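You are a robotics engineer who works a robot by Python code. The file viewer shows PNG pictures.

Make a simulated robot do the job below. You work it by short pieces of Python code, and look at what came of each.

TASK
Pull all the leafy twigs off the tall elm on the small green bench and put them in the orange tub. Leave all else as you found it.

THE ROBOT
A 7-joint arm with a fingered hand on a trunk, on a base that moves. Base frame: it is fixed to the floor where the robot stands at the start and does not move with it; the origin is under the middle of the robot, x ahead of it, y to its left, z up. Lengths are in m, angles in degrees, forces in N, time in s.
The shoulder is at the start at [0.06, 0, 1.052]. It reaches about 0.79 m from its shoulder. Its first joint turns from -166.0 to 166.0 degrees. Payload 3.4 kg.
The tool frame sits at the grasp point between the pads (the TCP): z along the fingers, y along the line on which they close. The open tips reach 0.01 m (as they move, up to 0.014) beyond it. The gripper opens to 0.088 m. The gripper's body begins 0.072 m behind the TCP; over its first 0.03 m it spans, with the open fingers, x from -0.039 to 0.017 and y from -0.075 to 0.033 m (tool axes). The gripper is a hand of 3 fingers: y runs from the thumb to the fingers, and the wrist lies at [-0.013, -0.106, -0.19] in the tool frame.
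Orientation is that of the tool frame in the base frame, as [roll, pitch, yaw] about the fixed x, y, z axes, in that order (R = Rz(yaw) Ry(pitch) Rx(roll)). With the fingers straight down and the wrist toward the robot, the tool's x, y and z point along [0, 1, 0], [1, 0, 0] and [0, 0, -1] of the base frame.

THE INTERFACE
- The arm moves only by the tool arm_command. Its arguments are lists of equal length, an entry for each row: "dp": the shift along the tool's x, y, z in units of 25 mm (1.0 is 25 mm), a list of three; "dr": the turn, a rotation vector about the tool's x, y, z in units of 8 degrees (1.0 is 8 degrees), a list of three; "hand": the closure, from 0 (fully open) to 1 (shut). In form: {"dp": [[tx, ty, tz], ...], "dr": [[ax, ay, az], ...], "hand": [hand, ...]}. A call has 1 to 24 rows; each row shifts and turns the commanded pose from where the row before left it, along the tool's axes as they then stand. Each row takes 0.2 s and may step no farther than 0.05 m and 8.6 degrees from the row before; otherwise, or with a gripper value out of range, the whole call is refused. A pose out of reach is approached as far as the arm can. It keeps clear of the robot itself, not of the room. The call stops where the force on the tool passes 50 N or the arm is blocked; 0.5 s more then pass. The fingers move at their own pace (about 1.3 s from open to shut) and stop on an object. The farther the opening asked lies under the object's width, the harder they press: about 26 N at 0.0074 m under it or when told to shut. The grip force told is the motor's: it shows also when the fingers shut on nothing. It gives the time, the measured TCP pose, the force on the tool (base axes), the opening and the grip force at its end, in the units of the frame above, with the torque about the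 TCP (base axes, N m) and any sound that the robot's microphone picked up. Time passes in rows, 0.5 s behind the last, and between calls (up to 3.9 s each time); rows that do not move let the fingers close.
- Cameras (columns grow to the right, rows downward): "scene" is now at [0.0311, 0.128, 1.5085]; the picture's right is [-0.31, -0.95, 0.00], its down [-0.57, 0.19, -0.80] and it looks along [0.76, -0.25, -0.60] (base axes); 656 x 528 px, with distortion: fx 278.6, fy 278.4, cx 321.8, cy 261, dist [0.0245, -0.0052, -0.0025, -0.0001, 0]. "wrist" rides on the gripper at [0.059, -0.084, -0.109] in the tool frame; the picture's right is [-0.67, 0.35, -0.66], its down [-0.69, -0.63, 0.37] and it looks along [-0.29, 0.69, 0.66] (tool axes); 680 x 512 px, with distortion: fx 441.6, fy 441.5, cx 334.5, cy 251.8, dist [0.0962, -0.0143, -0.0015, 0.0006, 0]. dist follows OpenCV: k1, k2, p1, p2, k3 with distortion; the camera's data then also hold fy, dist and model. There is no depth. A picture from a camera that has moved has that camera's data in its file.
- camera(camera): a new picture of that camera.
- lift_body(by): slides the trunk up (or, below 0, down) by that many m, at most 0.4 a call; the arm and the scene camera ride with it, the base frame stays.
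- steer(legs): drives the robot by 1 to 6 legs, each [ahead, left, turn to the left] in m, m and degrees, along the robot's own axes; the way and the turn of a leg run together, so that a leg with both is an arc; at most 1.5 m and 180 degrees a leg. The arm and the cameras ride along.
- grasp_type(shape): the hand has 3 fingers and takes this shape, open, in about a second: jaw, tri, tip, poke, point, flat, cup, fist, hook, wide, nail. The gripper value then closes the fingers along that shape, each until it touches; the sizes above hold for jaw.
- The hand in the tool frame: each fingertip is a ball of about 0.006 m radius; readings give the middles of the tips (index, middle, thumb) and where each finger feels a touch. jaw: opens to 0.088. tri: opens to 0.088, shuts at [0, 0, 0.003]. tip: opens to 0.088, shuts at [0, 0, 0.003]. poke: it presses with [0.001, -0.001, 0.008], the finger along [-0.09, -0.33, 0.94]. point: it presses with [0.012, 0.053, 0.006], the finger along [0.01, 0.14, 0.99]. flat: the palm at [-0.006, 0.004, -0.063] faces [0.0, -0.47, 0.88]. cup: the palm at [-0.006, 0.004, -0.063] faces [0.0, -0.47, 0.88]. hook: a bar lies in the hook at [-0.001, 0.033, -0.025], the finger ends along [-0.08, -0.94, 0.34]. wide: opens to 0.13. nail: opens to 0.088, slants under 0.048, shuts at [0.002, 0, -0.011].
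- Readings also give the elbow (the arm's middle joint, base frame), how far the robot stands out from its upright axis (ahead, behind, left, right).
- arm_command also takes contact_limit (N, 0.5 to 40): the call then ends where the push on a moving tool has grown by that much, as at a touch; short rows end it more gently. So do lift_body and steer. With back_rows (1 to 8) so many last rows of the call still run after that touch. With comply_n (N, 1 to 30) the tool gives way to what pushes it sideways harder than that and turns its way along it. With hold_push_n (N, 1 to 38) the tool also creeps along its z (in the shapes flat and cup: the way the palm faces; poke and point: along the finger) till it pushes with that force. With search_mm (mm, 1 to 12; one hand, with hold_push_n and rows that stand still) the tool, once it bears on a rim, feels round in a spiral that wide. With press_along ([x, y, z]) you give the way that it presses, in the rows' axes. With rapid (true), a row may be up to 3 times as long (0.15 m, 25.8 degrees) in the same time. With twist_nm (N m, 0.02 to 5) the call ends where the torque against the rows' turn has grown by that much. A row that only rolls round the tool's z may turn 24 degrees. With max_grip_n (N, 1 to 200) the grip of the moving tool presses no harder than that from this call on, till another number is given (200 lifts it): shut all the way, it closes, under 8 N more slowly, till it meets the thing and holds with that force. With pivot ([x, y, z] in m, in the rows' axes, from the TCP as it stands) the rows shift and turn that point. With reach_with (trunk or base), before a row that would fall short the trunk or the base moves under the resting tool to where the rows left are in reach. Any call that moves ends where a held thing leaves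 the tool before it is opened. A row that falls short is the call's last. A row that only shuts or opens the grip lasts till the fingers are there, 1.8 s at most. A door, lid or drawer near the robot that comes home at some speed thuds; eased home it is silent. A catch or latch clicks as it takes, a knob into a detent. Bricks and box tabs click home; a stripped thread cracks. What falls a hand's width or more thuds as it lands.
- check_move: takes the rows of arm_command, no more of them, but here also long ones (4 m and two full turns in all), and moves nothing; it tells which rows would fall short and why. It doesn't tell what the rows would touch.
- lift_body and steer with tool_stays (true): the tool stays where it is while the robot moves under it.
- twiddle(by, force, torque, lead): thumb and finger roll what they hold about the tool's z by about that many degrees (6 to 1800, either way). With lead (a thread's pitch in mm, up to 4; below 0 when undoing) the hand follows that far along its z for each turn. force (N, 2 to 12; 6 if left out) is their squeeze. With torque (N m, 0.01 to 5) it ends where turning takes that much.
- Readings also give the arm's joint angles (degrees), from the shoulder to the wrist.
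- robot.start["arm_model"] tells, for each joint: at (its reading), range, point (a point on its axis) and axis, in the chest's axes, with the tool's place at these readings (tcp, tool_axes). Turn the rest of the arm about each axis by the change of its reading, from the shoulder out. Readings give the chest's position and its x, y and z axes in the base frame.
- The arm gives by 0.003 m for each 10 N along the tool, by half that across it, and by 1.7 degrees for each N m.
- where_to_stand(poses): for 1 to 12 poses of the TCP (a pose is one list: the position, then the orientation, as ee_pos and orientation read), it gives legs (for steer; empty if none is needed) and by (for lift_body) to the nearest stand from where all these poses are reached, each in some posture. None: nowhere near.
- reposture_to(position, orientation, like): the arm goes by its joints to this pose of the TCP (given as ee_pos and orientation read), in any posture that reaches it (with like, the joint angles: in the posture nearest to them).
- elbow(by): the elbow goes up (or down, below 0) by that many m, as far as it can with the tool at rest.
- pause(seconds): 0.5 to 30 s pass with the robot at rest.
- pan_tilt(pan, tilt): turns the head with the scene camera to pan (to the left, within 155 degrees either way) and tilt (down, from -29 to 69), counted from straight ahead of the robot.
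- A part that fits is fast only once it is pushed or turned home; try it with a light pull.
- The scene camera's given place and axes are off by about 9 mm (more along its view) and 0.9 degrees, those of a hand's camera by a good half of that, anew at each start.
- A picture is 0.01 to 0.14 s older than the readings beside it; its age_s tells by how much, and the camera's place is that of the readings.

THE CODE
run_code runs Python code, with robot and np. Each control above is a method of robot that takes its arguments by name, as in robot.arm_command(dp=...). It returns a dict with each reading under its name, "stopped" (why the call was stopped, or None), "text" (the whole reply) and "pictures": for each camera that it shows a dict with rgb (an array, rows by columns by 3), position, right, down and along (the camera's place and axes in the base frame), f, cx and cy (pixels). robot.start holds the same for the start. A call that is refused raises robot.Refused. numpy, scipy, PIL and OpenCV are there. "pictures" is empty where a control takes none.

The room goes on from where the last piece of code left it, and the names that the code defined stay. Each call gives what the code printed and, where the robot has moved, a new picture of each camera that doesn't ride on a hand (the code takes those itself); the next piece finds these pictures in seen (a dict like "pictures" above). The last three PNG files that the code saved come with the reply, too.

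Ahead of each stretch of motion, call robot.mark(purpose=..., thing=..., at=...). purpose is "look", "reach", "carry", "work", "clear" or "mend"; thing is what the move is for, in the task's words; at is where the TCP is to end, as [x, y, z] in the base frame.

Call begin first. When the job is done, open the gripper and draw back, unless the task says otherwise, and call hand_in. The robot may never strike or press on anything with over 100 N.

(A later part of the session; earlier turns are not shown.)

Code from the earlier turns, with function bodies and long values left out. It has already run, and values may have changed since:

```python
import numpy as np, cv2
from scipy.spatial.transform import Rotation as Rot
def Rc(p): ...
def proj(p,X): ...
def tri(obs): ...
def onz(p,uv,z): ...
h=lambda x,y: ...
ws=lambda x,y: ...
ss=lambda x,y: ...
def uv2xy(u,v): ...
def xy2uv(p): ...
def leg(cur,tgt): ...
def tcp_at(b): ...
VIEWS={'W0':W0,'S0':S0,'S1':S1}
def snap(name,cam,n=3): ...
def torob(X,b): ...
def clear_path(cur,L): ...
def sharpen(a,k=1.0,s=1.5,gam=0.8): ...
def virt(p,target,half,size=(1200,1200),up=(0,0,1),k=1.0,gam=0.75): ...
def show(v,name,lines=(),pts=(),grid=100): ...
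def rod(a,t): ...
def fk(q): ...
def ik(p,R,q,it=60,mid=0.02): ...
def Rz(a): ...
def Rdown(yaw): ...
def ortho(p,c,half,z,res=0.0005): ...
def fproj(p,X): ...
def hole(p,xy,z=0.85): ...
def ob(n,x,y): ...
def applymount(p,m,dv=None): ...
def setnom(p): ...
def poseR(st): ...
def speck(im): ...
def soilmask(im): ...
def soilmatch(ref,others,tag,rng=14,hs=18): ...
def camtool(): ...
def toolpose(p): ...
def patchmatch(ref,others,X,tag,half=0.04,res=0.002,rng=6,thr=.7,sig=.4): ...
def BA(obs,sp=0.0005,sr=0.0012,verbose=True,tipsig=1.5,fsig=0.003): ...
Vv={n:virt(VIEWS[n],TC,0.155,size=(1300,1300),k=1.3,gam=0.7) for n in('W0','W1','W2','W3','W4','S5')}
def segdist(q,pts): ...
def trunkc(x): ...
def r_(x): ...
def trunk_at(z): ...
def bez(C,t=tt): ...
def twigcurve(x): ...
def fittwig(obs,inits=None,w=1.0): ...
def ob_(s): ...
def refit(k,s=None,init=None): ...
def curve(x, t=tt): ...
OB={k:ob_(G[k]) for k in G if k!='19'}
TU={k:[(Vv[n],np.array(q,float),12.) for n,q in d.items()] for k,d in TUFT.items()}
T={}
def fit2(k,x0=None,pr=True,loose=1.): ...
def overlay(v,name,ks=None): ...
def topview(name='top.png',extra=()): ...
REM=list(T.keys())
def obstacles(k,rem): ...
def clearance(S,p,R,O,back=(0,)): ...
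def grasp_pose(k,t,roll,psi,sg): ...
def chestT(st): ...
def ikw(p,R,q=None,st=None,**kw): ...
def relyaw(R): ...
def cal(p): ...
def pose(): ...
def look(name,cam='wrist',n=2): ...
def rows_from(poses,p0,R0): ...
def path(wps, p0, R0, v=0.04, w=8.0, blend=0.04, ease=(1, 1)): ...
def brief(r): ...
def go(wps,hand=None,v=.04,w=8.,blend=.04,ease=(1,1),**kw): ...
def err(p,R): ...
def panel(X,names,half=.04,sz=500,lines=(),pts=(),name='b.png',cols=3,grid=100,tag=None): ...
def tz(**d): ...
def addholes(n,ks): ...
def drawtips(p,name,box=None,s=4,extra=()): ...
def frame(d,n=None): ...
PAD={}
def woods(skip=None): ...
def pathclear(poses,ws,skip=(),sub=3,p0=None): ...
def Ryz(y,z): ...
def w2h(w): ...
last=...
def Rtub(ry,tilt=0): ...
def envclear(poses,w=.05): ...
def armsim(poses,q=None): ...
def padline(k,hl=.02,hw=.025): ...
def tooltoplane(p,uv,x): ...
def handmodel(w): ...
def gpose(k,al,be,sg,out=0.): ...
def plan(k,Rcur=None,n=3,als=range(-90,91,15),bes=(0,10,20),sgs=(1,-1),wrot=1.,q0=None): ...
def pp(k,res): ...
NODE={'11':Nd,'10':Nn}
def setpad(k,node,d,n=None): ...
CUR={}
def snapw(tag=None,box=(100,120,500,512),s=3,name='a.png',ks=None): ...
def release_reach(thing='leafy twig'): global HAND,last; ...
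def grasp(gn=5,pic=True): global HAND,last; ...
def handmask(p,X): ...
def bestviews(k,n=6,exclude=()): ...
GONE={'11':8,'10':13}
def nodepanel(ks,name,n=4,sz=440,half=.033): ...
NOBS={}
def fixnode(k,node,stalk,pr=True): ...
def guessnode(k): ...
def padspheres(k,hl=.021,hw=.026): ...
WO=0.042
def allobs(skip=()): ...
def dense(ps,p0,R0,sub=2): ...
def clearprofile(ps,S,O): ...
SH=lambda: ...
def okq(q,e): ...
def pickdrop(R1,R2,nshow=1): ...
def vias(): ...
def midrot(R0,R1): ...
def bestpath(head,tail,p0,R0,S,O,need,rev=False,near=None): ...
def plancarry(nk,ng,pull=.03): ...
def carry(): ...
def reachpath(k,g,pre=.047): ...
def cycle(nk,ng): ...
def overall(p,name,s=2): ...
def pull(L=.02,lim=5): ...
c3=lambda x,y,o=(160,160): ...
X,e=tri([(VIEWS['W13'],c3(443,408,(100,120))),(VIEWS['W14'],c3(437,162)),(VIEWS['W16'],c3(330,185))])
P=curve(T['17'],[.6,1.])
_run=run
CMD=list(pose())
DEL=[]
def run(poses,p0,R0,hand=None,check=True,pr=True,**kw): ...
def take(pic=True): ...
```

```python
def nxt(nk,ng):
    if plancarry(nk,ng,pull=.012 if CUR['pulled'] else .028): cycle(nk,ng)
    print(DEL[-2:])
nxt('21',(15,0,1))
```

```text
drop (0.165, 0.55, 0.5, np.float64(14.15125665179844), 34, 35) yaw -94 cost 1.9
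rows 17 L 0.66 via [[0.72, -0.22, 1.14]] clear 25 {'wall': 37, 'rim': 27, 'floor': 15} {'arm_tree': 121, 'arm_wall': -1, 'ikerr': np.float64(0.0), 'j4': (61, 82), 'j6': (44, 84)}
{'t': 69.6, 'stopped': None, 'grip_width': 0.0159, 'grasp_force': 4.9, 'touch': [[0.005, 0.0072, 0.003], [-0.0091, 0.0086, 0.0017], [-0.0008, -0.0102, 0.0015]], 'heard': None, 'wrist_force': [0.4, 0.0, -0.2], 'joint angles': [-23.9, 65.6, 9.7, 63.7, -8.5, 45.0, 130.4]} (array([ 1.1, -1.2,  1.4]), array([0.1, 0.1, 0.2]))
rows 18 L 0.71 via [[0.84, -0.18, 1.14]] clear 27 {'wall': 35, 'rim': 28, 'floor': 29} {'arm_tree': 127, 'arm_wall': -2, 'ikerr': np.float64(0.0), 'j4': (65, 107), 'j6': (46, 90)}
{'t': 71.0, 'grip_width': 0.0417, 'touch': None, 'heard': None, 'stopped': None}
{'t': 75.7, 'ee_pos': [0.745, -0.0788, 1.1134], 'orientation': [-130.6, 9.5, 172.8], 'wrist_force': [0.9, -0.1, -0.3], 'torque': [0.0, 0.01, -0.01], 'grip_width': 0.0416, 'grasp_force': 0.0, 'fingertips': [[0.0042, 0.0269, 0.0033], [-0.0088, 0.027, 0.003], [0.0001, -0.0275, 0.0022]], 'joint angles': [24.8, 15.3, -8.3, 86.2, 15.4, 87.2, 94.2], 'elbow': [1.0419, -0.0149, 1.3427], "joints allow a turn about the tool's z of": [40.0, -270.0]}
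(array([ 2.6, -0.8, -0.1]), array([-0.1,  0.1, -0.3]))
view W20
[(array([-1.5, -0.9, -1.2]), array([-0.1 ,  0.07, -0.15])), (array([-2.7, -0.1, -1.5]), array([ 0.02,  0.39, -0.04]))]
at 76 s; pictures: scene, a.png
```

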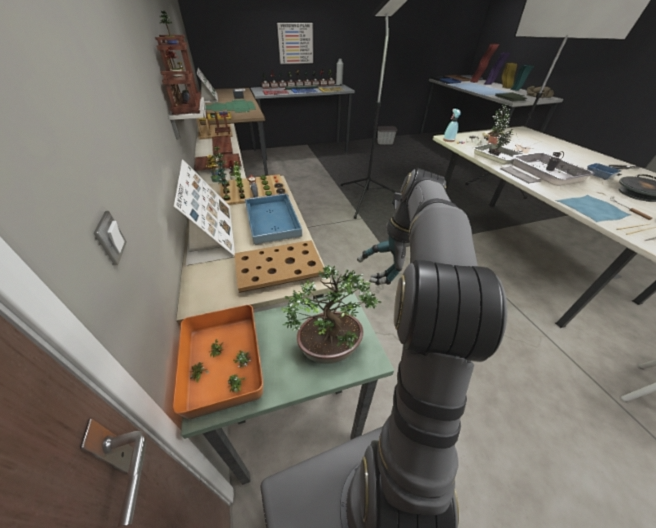

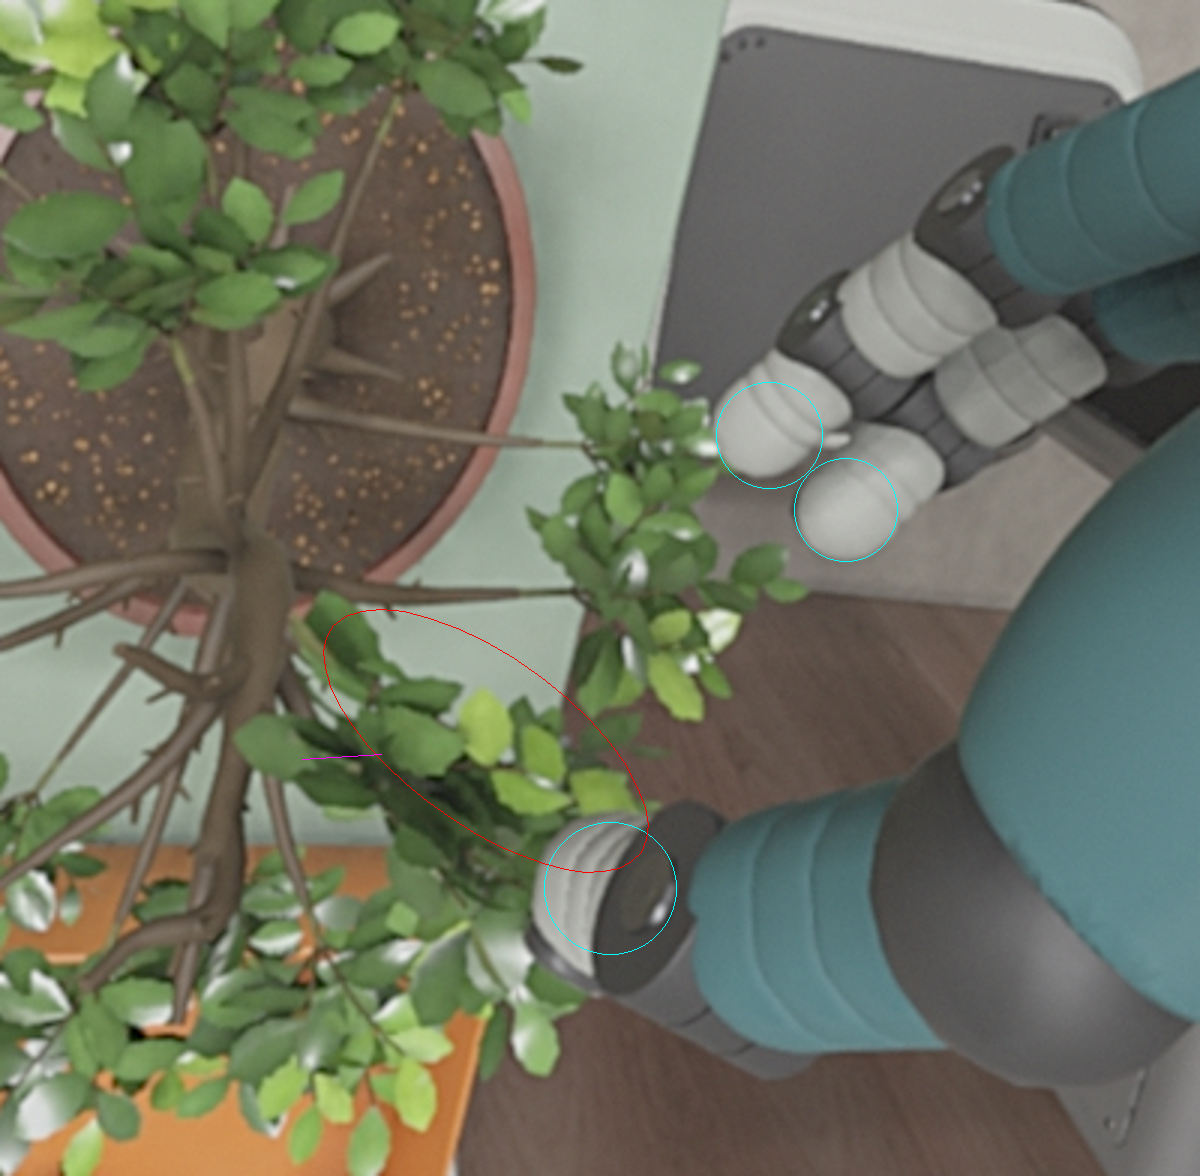

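```python
nodepanel(['21','9','20'],'a.png',n=4); nodepanel(['6','1','3'],'b.png'); nodepanel(['5','2','7'],'c.png')
```

```text
at 76 s; pictures: a.png, b.png, c.png
```

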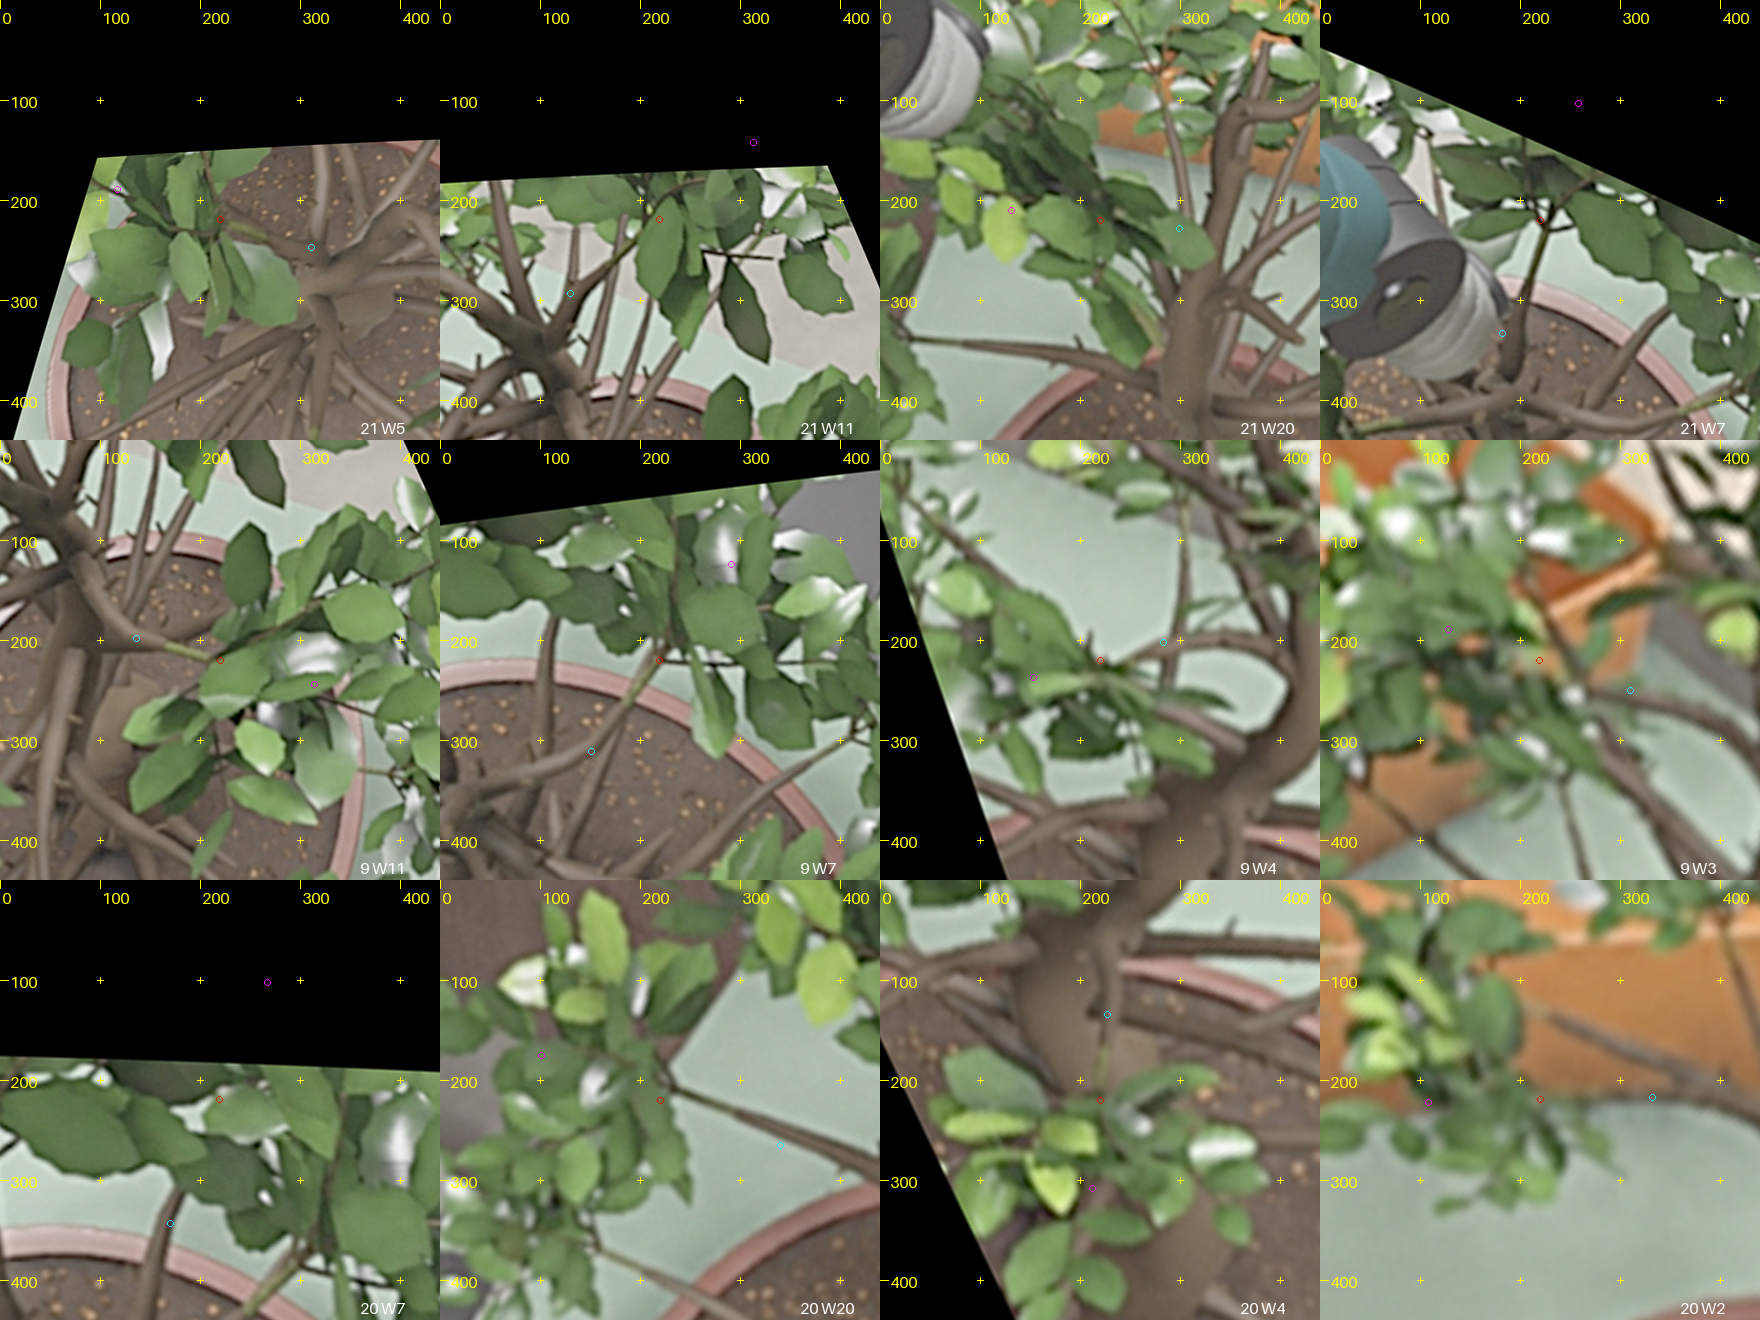

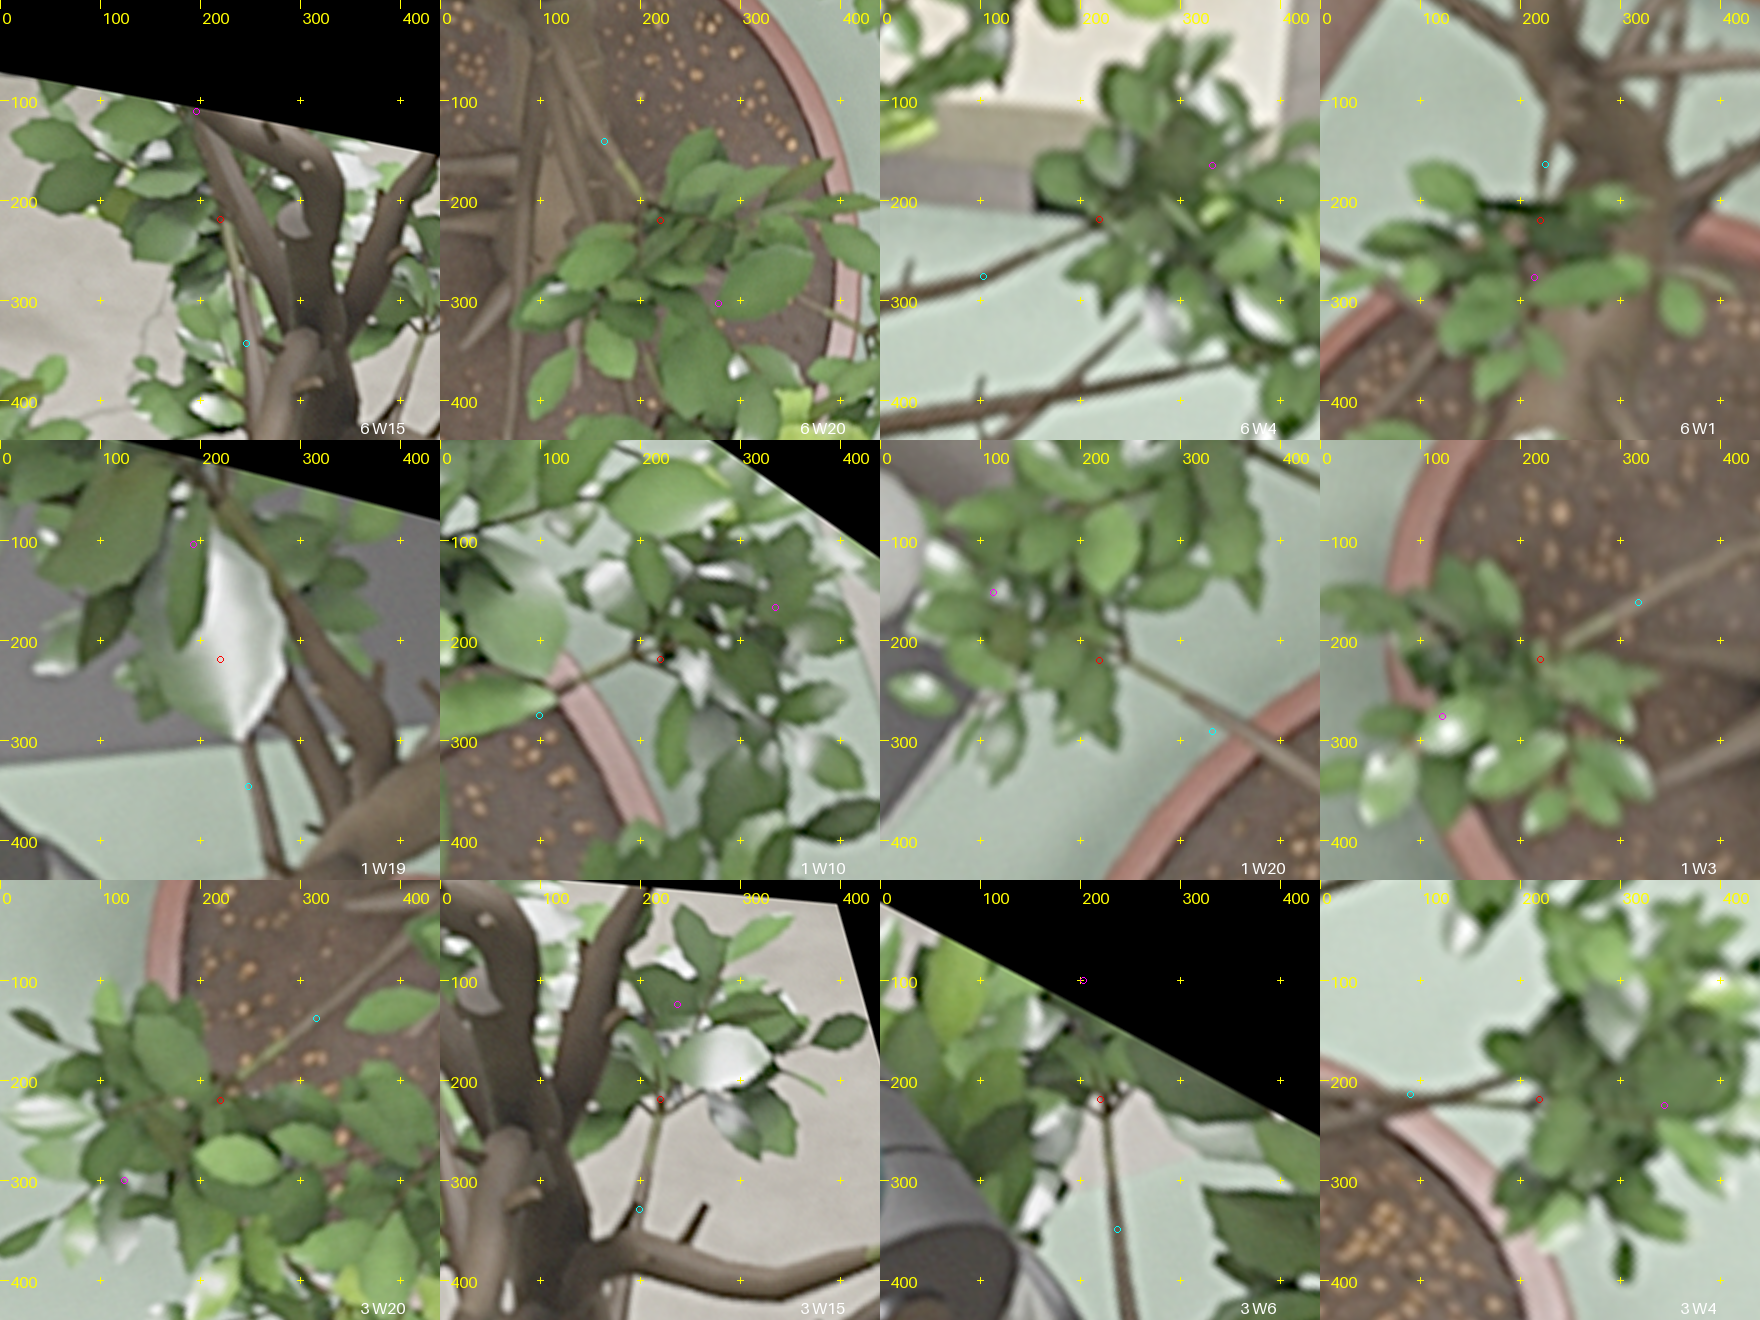

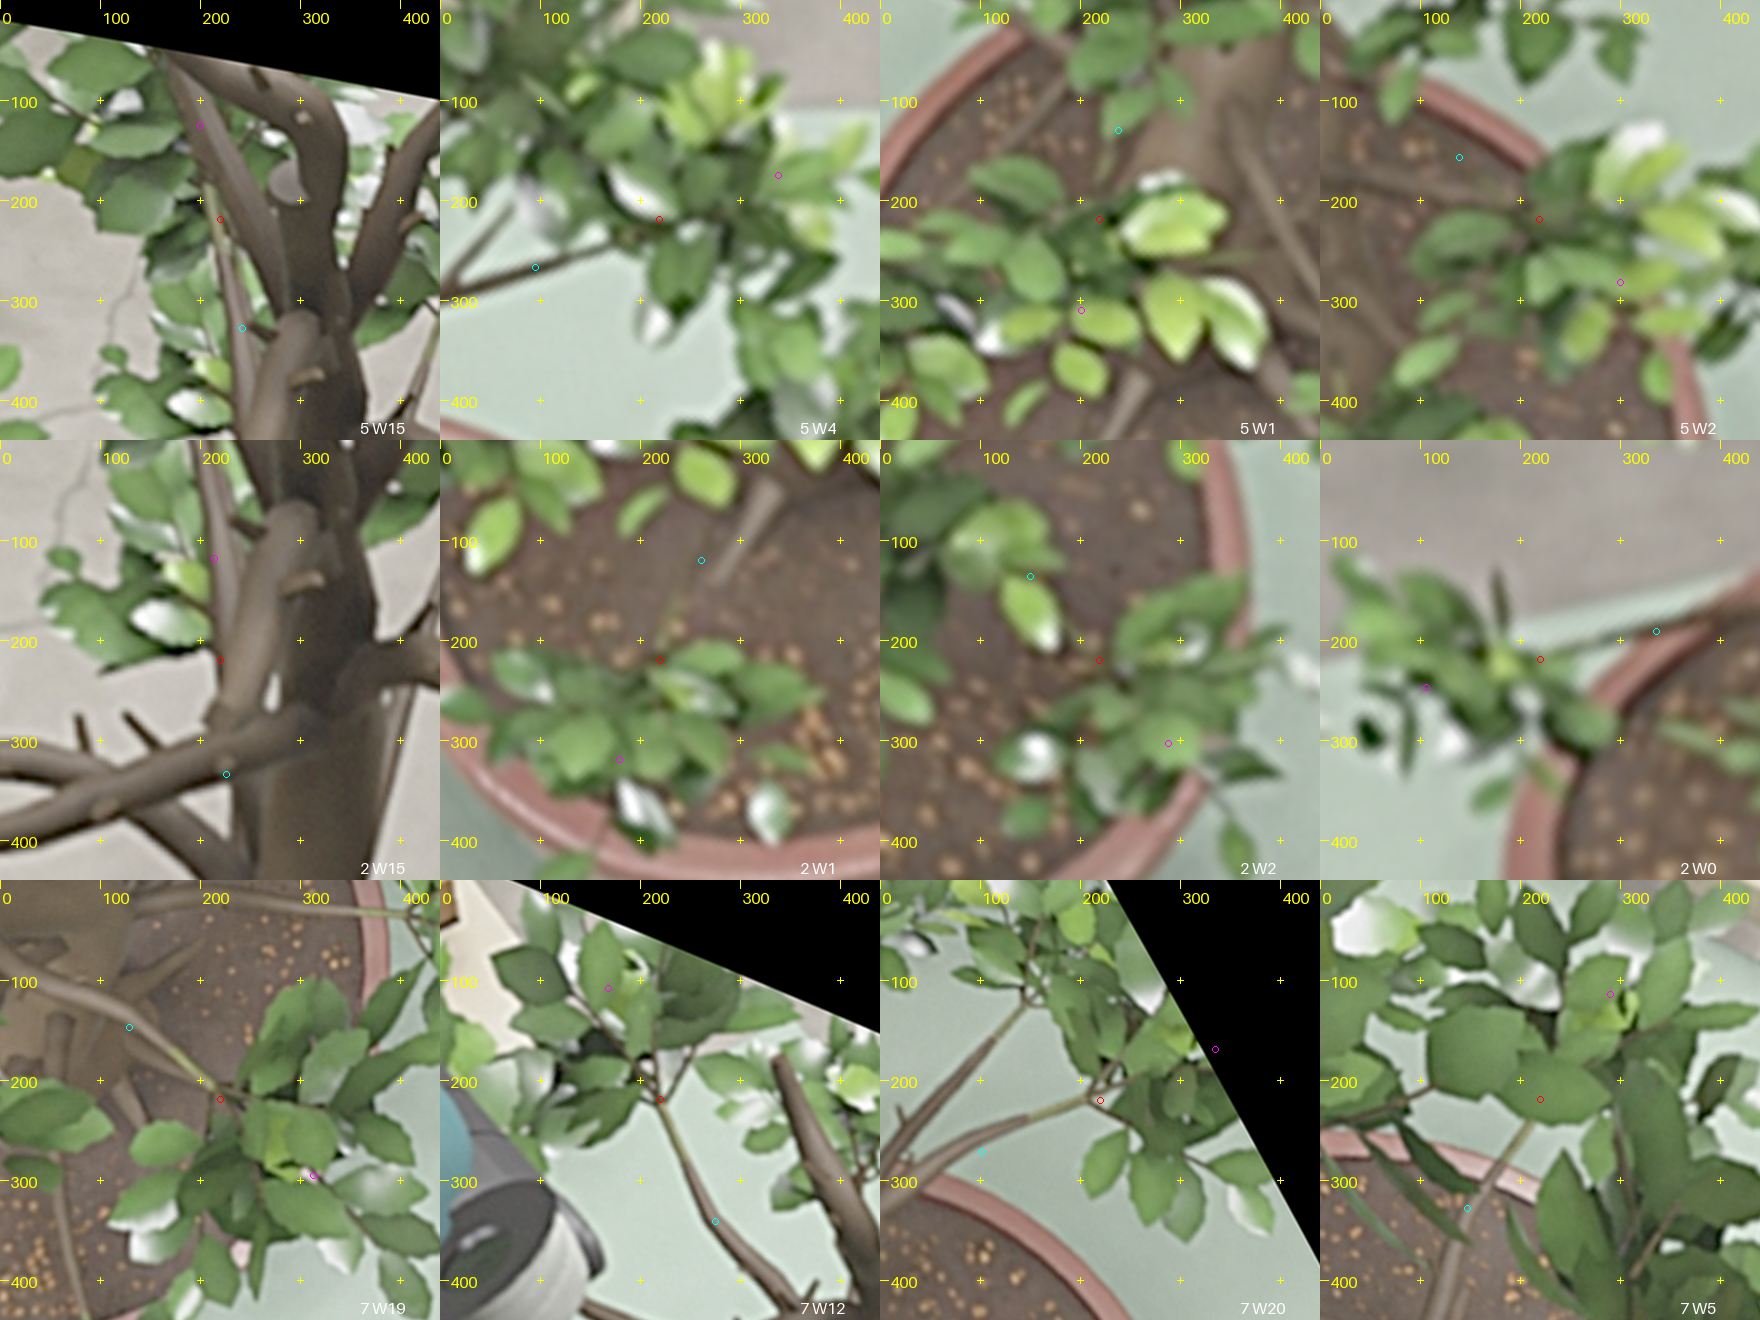

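```python
fixnode('20',dict(W20=(222,207)),dict(W20=(340,250)))
fixnode('6',dict(W15=(222,215),W20=(215,213)),dict(W15=(247,330),W20=(165,138)))
fixnode('1',dict(W10=(197,213),W20=(243,217),W3=(238,207)),dict(W10=(110,255),W20=(340,275),W3=(320,155),W19=(258,345)))
fixnode('3',dict(W20=(228,208),W15=(220,232),W6=(226,230),W4=(205,225)),dict(W20=(315,130),W15=(202,320),W6=(238,350)))
fixnode('7',dict(W19=(215,210),W12=(222,224),W20=(207,218)),dict(W19=(135,138),W20=(115,250)))
fixnode('5',dict(W4=(205,235)),dict(W4=(97,268)))
fixnode('2',dict(W1=(215,215),W0=(222,220)),dict(W1=(245,150),W0=(335,185)))
PAD['21'][0]=PAD['21'][0]+PAD['21'][1]@np.array([-.0015,0,.0015])
ok=take()
if ok:
    REM.remove('21'); R_=pose()[1]
    for k in('20','9','6','3','7'): pp(k,plan(k,R_,n=2,wrot=.3))
```

```text
20 cost 2.1 node [ 0.7824 -0.1163  1.0119] dn [-0.2 -0.6  0.5] dc [-0.7 -0.6  0.8] az 46 el 20 sd [0.9 0.9 1.5]
6 cost 0.4 node [ 0.6991 -0.1162  1.0111] dn [0.5 0.6 1.1] dc [-0.9 -0.6  2.1] az 137 el 27 sd [0.7 0.7 1.1]
1 cost 2.7 node [ 0.804  -0.1132  0.9208] dn [-2.8 -1.2  3.3] dc [-2.6  1.5  2.5] az 36 el 6 sd [0.8 0.8 1.5]
3 cost 0.5 node [ 0.7122 -0.0689  0.9577] dn [ 1.1 -1.8 -0.3] dc [-2.  -0.7 -0.7] az 106 el 7 sd [0.6 0.7 1.3]
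7 cost 4.0 node [ 0.6884 -0.1757  1.011 ] dn [ 2.7 -2.5 -0.5] dc [-1.8  0.   1.1] az 199 el 21 sd [0.5 0.5 1. ]
5 cost 0.3 node [ 0.6867 -0.0928  0.9784] dn [ 2.3 -1.1 -1. ] dc [-2.5 -1.6 -1. ] az 133 el 10 sd [2.3 1.6 3.4]
2 cost 0.1 node [ 0.6774 -0.0745  0.9098] dn [ 0.8 -0.  -0.2] dc [-0.5 -0.5 -0.6] az 127 el 6 sd [1.7 1.2 2.3]
(array([-0.7,  1.8, -0.2]), array([-0. , -0.2, -0. ])) {'t': 78.2, 'stopped': None, 'touch': None, 'heard': None, 'wrist_force': [-0.1, 0.4, 0.5]}
view W21
{'t': 80.1, 'stopped': None, 'grip_width': 0.0128, 'grasp_force': 5.0, 'fingertips': [[0.0047, 0.0052, 0.0043], [-0.0086, 0.007, 0.0023], [-0.0001, -0.0224, 0.0025]], 'touch': [[0.0048, 0.0016, 0.0049], [-0.0091, 0.002, 0.0042], [0.0, -0.0187, 0.0021]], 'heard': 'pop', 'mean force': [-0.08, 0.2, 0.15], 'torque': [0.05, 0.01, 0.02]}
view W22
20 c -6.5 al 15 be 0 sg 1 clear 0.012 yaw -165 flange 41 rot 33 [ 34.  -2.  -4. 133.  45.  49.  84.]
20 c -6.0 al 30 be 0 sg 1 clear 0.011 yaw -165 flange 43 rot 25 [ 42.   8.   2. 122.  41.  62.  75.]
 9 c -8.7 al -15 be 0 sg 1 clear 0.016 yaw 165 flange 27 rot 81 [   7.   -3.   10.  119.  -19.   55. -141.]
 9 c -8.3 al -15 be 10 sg 1 clear 0.018 yaw 162 flange 19 rot 81 [   8.    3.    9.  110.  -12.   66. -147.]
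 6 c 1.1 al 0 be 20 sg 1 clear 0.003 yaw -74 flange 14 rot 56 [28. 37.  5. 69.  2. 77. 49.]
 6 c 1.2 al -15 be 10 sg 1 clear 0.000 yaw -78 flange 27 rot 44 [35. 36.  6. 76. 15. 73. 51.]
 3 c -4.4 al 15 be 10 sg 1 clear 0.010 yaw -96 flange 44 rot 43 [46. 53.  9. 65. 19. 88. 46.]
 3 c -4.2 al 0 be 0 sg 1 clear 0.010 yaw -105 flange 54 rot 40 [53. 50. 10. 76. 31. 81. 48.]
 7 c -4.2 al -60 be 20 sg 1 clear 0.023 yaw -42 flange 37 rot 65 [31. 47.  9. 61. 22. 77. 36.]
at 80 s; pictures: scene, a.png, b.png
```

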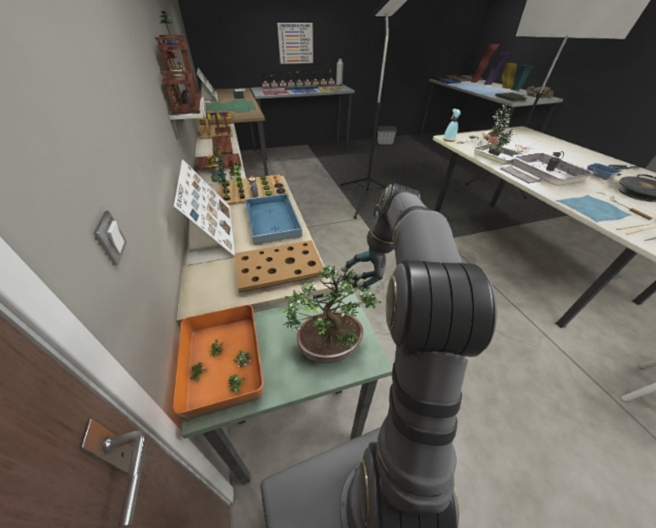

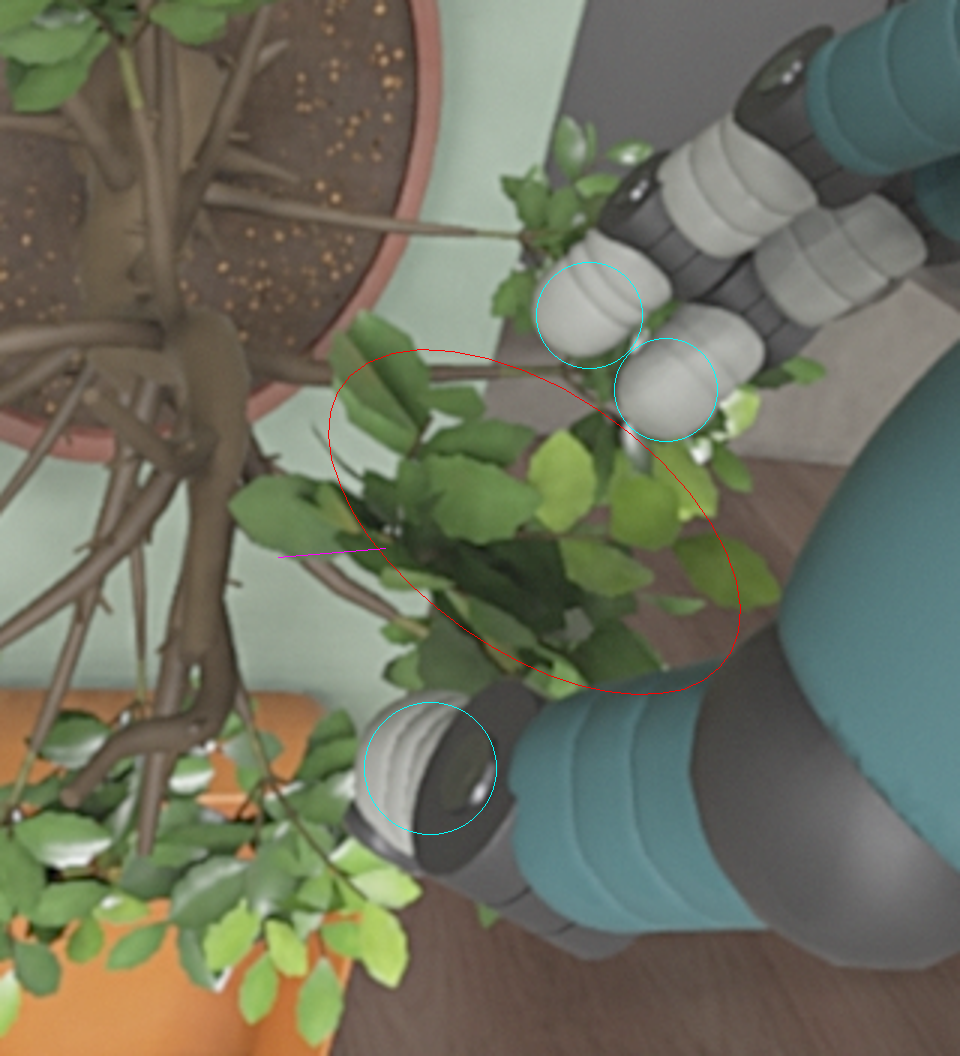

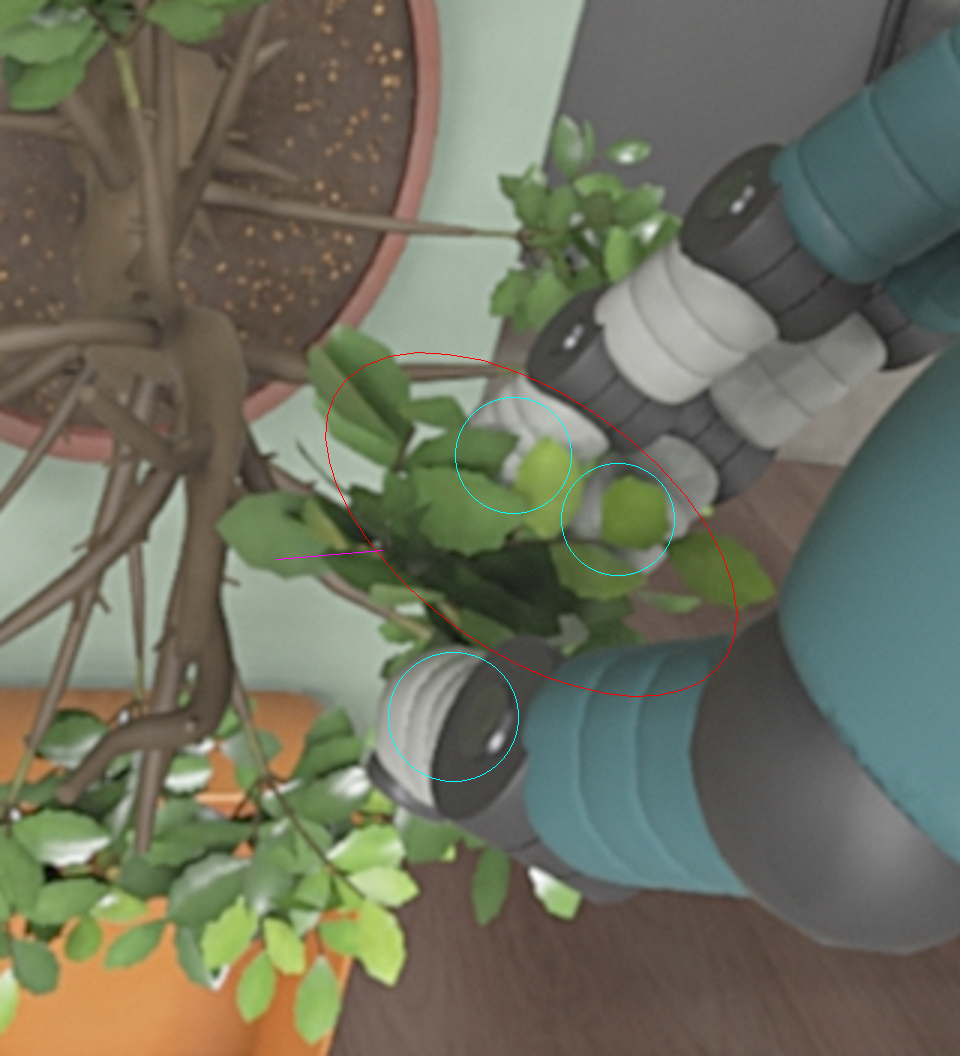

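```python
nxt('20',(20,5,1))
```

```text
drop (0.21, 0.515, 0.25, np.float64(22.47877985690779), 10, 19) yaw -140 cost 2.1
rows 17 L 0.64 via [[0.78, -0.2, 1.14]] clear 22 {'wall': 81, 'rim': 36, 'floor': 16} {'arm_tree': 103, 'arm_wall': 50, 'ikerr': np.float64(0.0), 'j4': (92, 106), 'j6': (21, 84)}
{'t': 84.0, 'stopped': None, 'grip_width': 0.0115, 'grasp_force': 5.1, 'touch': [[0.0049, 0.001, 0.0038], [-0.0102, 0.0021, 0.0034], [-0.0008, -0.0186, 0.0027]], 'heard': None, 'wrist_force': [1.0, -0.4, -0.9], 'joint angles': [-24.7, 50.3, 5.6, 94.9, 10.7, 21.9, 153.5]} (array([-1.7, -3.4,  1.1]), array([-0.1,  0. ,  0.2]))
rows 16 L 0.62 via [[0.88, -0.11, 1.05]] clear 27 {'wall': 78, 'rim': 48, 'floor': 32} {'arm_tree': 93, 'arm_wall': 47, 'ikerr': np.float64(0.0001), 'j4': (96, 144), 'j6': (23, 62)}
{'t': 85.5, 'grip_width': 0.0445, 'touch': None, 'heard': None, 'stopped': None}
{'t': 89.3, 'ee_pos': [0.8087, -0.0561, 1.0332], 'orientation': [-114.2, 6.9, 155.3], 'wrist_force': [0.2, -0.6, 0.2], 'torque': [-0.01, 0.02, 0.02], 'grip_width': 0.0441, 'grasp_force': 0.0, 'fingertips': [[0.0051, 0.0275, 0.0035], [-0.0094, 0.0282, 0.0042], [-0.0002, -0.0289, 0.0029]], 'joint angles': [19.8, -1.6, -24.8, 127.4, 34.0, 59.7, 83.9], 'elbow': [1.1224, 0.0047, 1.3669], "joints allow a turn about the tool's z of": [130.0, -40.0]}
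(array([ 2.2,  1.1, -1.1]), array([-0. , -0.1,  0.1]))
view W23
[(array([-1.6, -1.2, -1.3]), array([0.08, 0.15, 0.01])), (array([-2.4,  0.6, -1.2]), array([0.07, 0.04, 0.1 ]))]
at 89 s; pictures: scene, a.png
```

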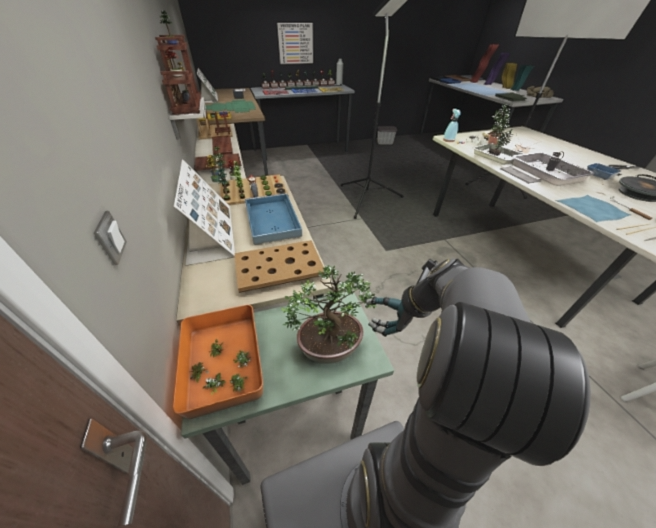

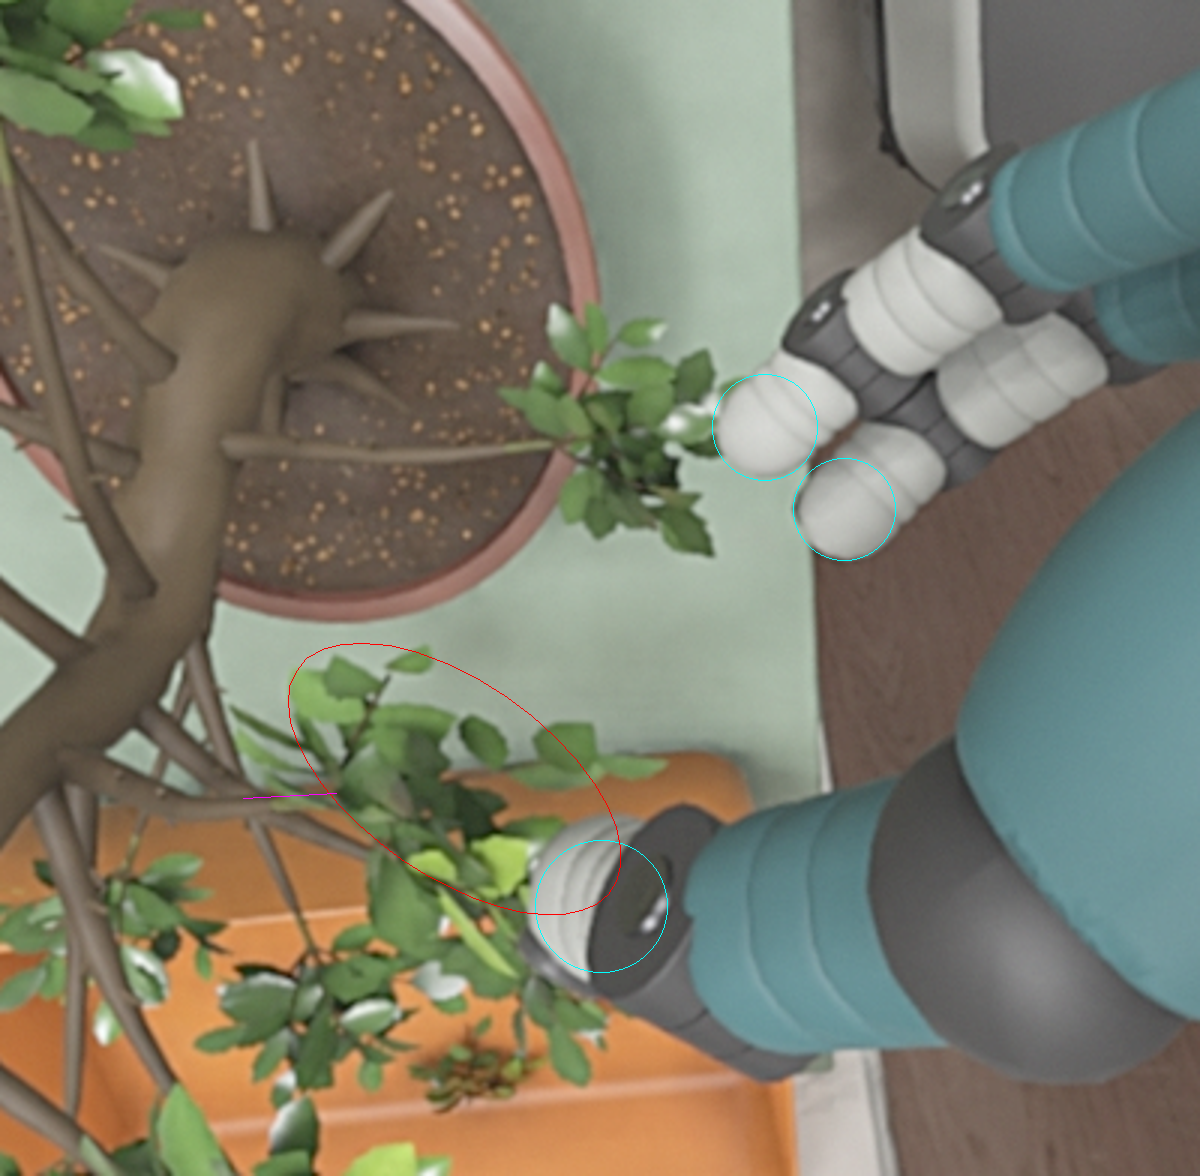

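```python
ok=take()
def plan(k,Rcur=None,n=3,als=range(-105,106,15),bes=(0,10,20),sgs=(1,-1),wrot=1.,st=None,w=None,rem=None):
    rem=REM if rem is None else rem
    O=np.vstack([woods()]+[padspheres(j) for j in rem if j!=k]); S=handmodel(w or WO); out=[]; st=st or last; sh=np.array(st['chest position'])+.06*np.array(st['chest axes'][0])
    for al in als:
        for be in bes:
            for sg in sgs:
                p,R,a=gpose(k,al,be,sg); wr=[np.linalg.norm(p+a*d_-R@np.array([.013,.106,.19])-sh) for d_ in(0,.075)]
                if max(wr)>.553 or min(wr)<.2: continue
                ch=clearprofile([(p+a*d_,R) for d_ in(0,.025,.05)],S,O).min(); fl=(R@np.array([.013,.106,.19]))/.218; ft=np.degrees(np.arccos(-fl[2]))
                rot=0 if Rcur is None else np.degrees(Rot.from_matrix(Rcur.T@R).magnitude())
                out.append((-min(ch,.014)*700+(al/50)**2+(be/12)**2+(ft/35)**2+wrot*(rot/70)**2,al,be,sg,ch,relyaw(R),ft,rot))
    out.sort(); res=[]
    for o in out[:25]:
        p,R,a=gpose(k,*o[1:4]); ry=o[5]; q=np.radians([10,30,10,70,0,80,-np.clip(ry,-150,150)]); ok=True
        for d_ in(.07,0):
            q,e=ikw(p+a*d_,R,q,st=st,it=40,mid=.01); ok&=okq(q,e)
        if ok: res.append(o+(np.degrees(q).round(),))
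        if len(res)>=n: break
    return res
if ok:
    REM.remove('20')
    for k in('1','3','2','5','6','7','4'): pp(k,plan(k,None,n=2))
    print('after 3'); rem=[j for j in REM if j not in('3',)]
    for k in('5','6','2'): pp(k,plan(k,None,n=2,rem=rem))
    print('after 3,7'); rem=[j for j in REM if j not in('3','7')]
    for k in('5','6','4'): pp(k,plan(k,None,n=2,rem=rem))
    print('after 3,7,6'); rem=[j for j in REM if j not in('3','7','6')]
    for k in('5',): pp(k,plan(k,None,n=2,rem=rem))
    print('last'); 
    for k in('4','17','2','18'): pp(k,plan(k,None,n=2,rem=['4','17','18','2']))
```

```text
(array([-0.8, -0.7,  0.3]), array([-0.1, -0.1, -0. ])) {'t': 91.8, 'stopped': None, 'touch': None, 'heard': None, 'wrist_force': [-0.4, -0.2, -0.2]}
view W24
{'t': 93.6, 'stopped': None, 'grip_width': 0.0157, 'grasp_force': 5.5, 'fingertips': [[0.0052, 0.0094, 0.0034], [-0.0083, 0.0105, 0.0032], [0.0002, -0.0186, 0.0026]], 'touch': [[0.004, 0.0037, 0.0028], [-0.0097, 0.0054, 0.0014], [-0.0011, -0.0123, 0.0028]], 'heard': 'pop', 'mean force': [-0.03, 0.13, 0.05], 'torque': [-0.01, -0.01, -0.04]}
view W25
 1 c -6.5 al 45 be 10 sg 1 clear 0.023 yaw -146 flange 47 rot 0 [ 49.  22.   6. 130.  52.  48.  46.]
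 1 c -6.4 al 45 be 0 sg 1 clear 0.021 yaw -175 flange 57 rot 0 [ 53.  28.   6. 129.  60.  55.  34.]
 3 c -4.3 al 0 be 0 sg 1 clear 0.010 yaw -105 flange 54 rot 0 [53. 51. 10. 76. 31. 82. 48.]
 3 c -4.3 al -15 be 0 sg 1 clear 0.010 yaw -105 flange 54 rot 0 [55. 41.  8. 92. 42. 69. 47.]
 2 c -5.8 al -30 be 0 sg 1 clear 0.012 yaw -84 flange 56 rot 0 [52. 59.  9. 71. 38. 73. 47.]
 2 c -3.9 al -30 be 10 sg 1 clear 0.010 yaw -102 flange 46 rot 0 [50. 53. 10. 76. 31. 66. 52.]
 5 c 4.0 al -30 be 0 sg 1 clear -0.002 yaw -78 flange 53 rot 0 [48. 49.  8. 73. 36. 78. 50.]
 5 c 4.1 al -30 be 10 sg 1 clear -0.002 yaw -93 flange 43 rot 0 [46. 43.  8. 78. 30. 72. 54.]
 6 c 1.1 al -15 be 10 sg 1 clear 0.000 yaw -78 flange 27 rot 0 [35. 36.  6. 75. 15. 74. 51.]
 6 c 1.3 al -15 be 20 sg 1 clear 0.003 yaw -81 flange 18 rot 0 [31. 30.  5. 82.  8. 66. 57.]
 7 c 1.2 al -75 be 20 sg 1 clear 0.007 yaw -50 flange 42 rot 0 [34. 40. 10. 75. 30. 67. 42.]
 7 c 1.7 al 90 be 20 sg 1 clear 0.008 yaw 34 flange 43 rot 0 [ -7.  38.   0.  79. -44.  63. -45.]
 4 c 1.4 al -60 be 20 sg 1 clear 0.006 yaw -80 flange 37 rot 0 [38. 53.  9. 68. 24. 64. 53.]
 4 c 9.0 al -75 be 10 sg 1 clear -0.006 yaw -75 flange 50 rot 0 [44. 51. 11. 78. 39. 57. 50.]
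after 3
 5 c -1.2 al -30 be 0 sg 1 clear 0.005 yaw -78 flange 53 rot 0 [48. 49.  8. 73. 36. 78. 50.]
 5 c -0.7 al -45 be 0 sg 1 clear 0.006 yaw -78 flange 55 rot 0 [50. 40.  7. 91. 47. 64. 49.]
 6 c 1.1 al -15 be 10 sg 1 clear 0.000 yaw -78 flange 27 rot 0 [35. 36.  6. 75. 15. 74. 51.]
 6 c 1.3 al -15 be 20 sg 1 clear 0.003 yaw -81 flange 18 rot 0 [31. 30.  5. 82.  8. 66. 57.]
 2 c -7.0 al -30 be 10 sg 1 clear 0.020 yaw -102 flange 46 rot 0 [50. 53. 10. 76. 31. 66. 52.]
 2 c -6.9 al -30 be 0 sg 1 clear 0.024 yaw -84 flange 56 rot 0 [52. 59.  9. 71. 38. 73. 47.]
after 3,7
 5 c -1.2 al -30 be 0 sg 1 clear 0.005 yaw -78 flange 53 rot 0 [48. 49.  8. 73. 36. 78. 50.]
 5 c -0.7 al -45 be 0 sg 1 clear 0.006 yaw -78 flange 55 rot 0 [50. 40.  7. 91. 47. 64. 49.]
 6 c 1.1 al -15 be 10 sg 1 clear 0.000 yaw -78 flange 27 rot 0 [35. 36.  6. 75. 15. 74. 51.]
 6 c 1.3 al -15 be 20 sg 1 clear 0.003 yaw -81 flange 18 rot 0 [31. 30.  5. 82.  8. 66. 57.]
 4 c 1.4 al -60 be 20 sg 1 clear 0.006 yaw -80 flange 37 rot 0 [38. 53.  9. 68. 24. 64. 53.]
 4 c 9.0 al -75 be 10 sg 1 clear -0.006 yaw -75 flange 50 rot 0 [44. 51. 11. 78. 39. 57. 50.]
after 3,7,6
 5 c -7.2 al -30 be 10 sg 1 clear 0.023 yaw -93 flange 43 rot 0 [46. 43.  8. 78. 30. 72. 54.]
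 5 c -7.2 al -30 be 0 sg 1 clear 0.024 yaw -78 flange 53 rot 0 [48. 49.  8. 73. 36. 78. 50.]
last
 4 c -0.5 al -60 be 20 sg 1 clear 0.008 yaw -80 flange 37 rot 0 [38. 53.  9. 68. 24. 64. 53.]
 4 c 9.0 al -75 be 10 sg 1 clear -0.006 yaw -75 flange 50 rot 0 [44. 51. 11. 78. 39. 57. 50.]
17 c -6.2 al 60 be 10 sg 1 clear 0.018 yaw 48 flange 42 rot 0 [-13.  45.   1.  78. -43.  60. -44.]
17 c -6.2 al 60 be 0 sg 1 clear 0.014 yaw 28 flange 51 rot 0 [-16.  51.   0.  71. -50.  69. -39.]
 2 c -7.0 al -30 be 10 sg 1 clear 0.024 yaw -102 flange 46 rot 0 [50. 53. 10. 76. 31. 66. 52.]
 2 c -6.9 al -30 be 0 sg 1 clear 0.024 yaw -84 flange 56 rot 0 [52. 59.  9. 71. 38. 73. 47.]
18 c -7.2 al 30 be 10 sg 1 clear 0.031 yaw 84 flange 43 rot 0 [-22.  49.   1.  79. -40.  64. -52.]
18 c -7.1 al 30 be 0 sg 1 clear 0.027 yaw 68 flange 53 rot 0 [-25.  55.   0.  75. -47.  71. -46.]
at 94 s; pictures: scene, a.png, b.png
```

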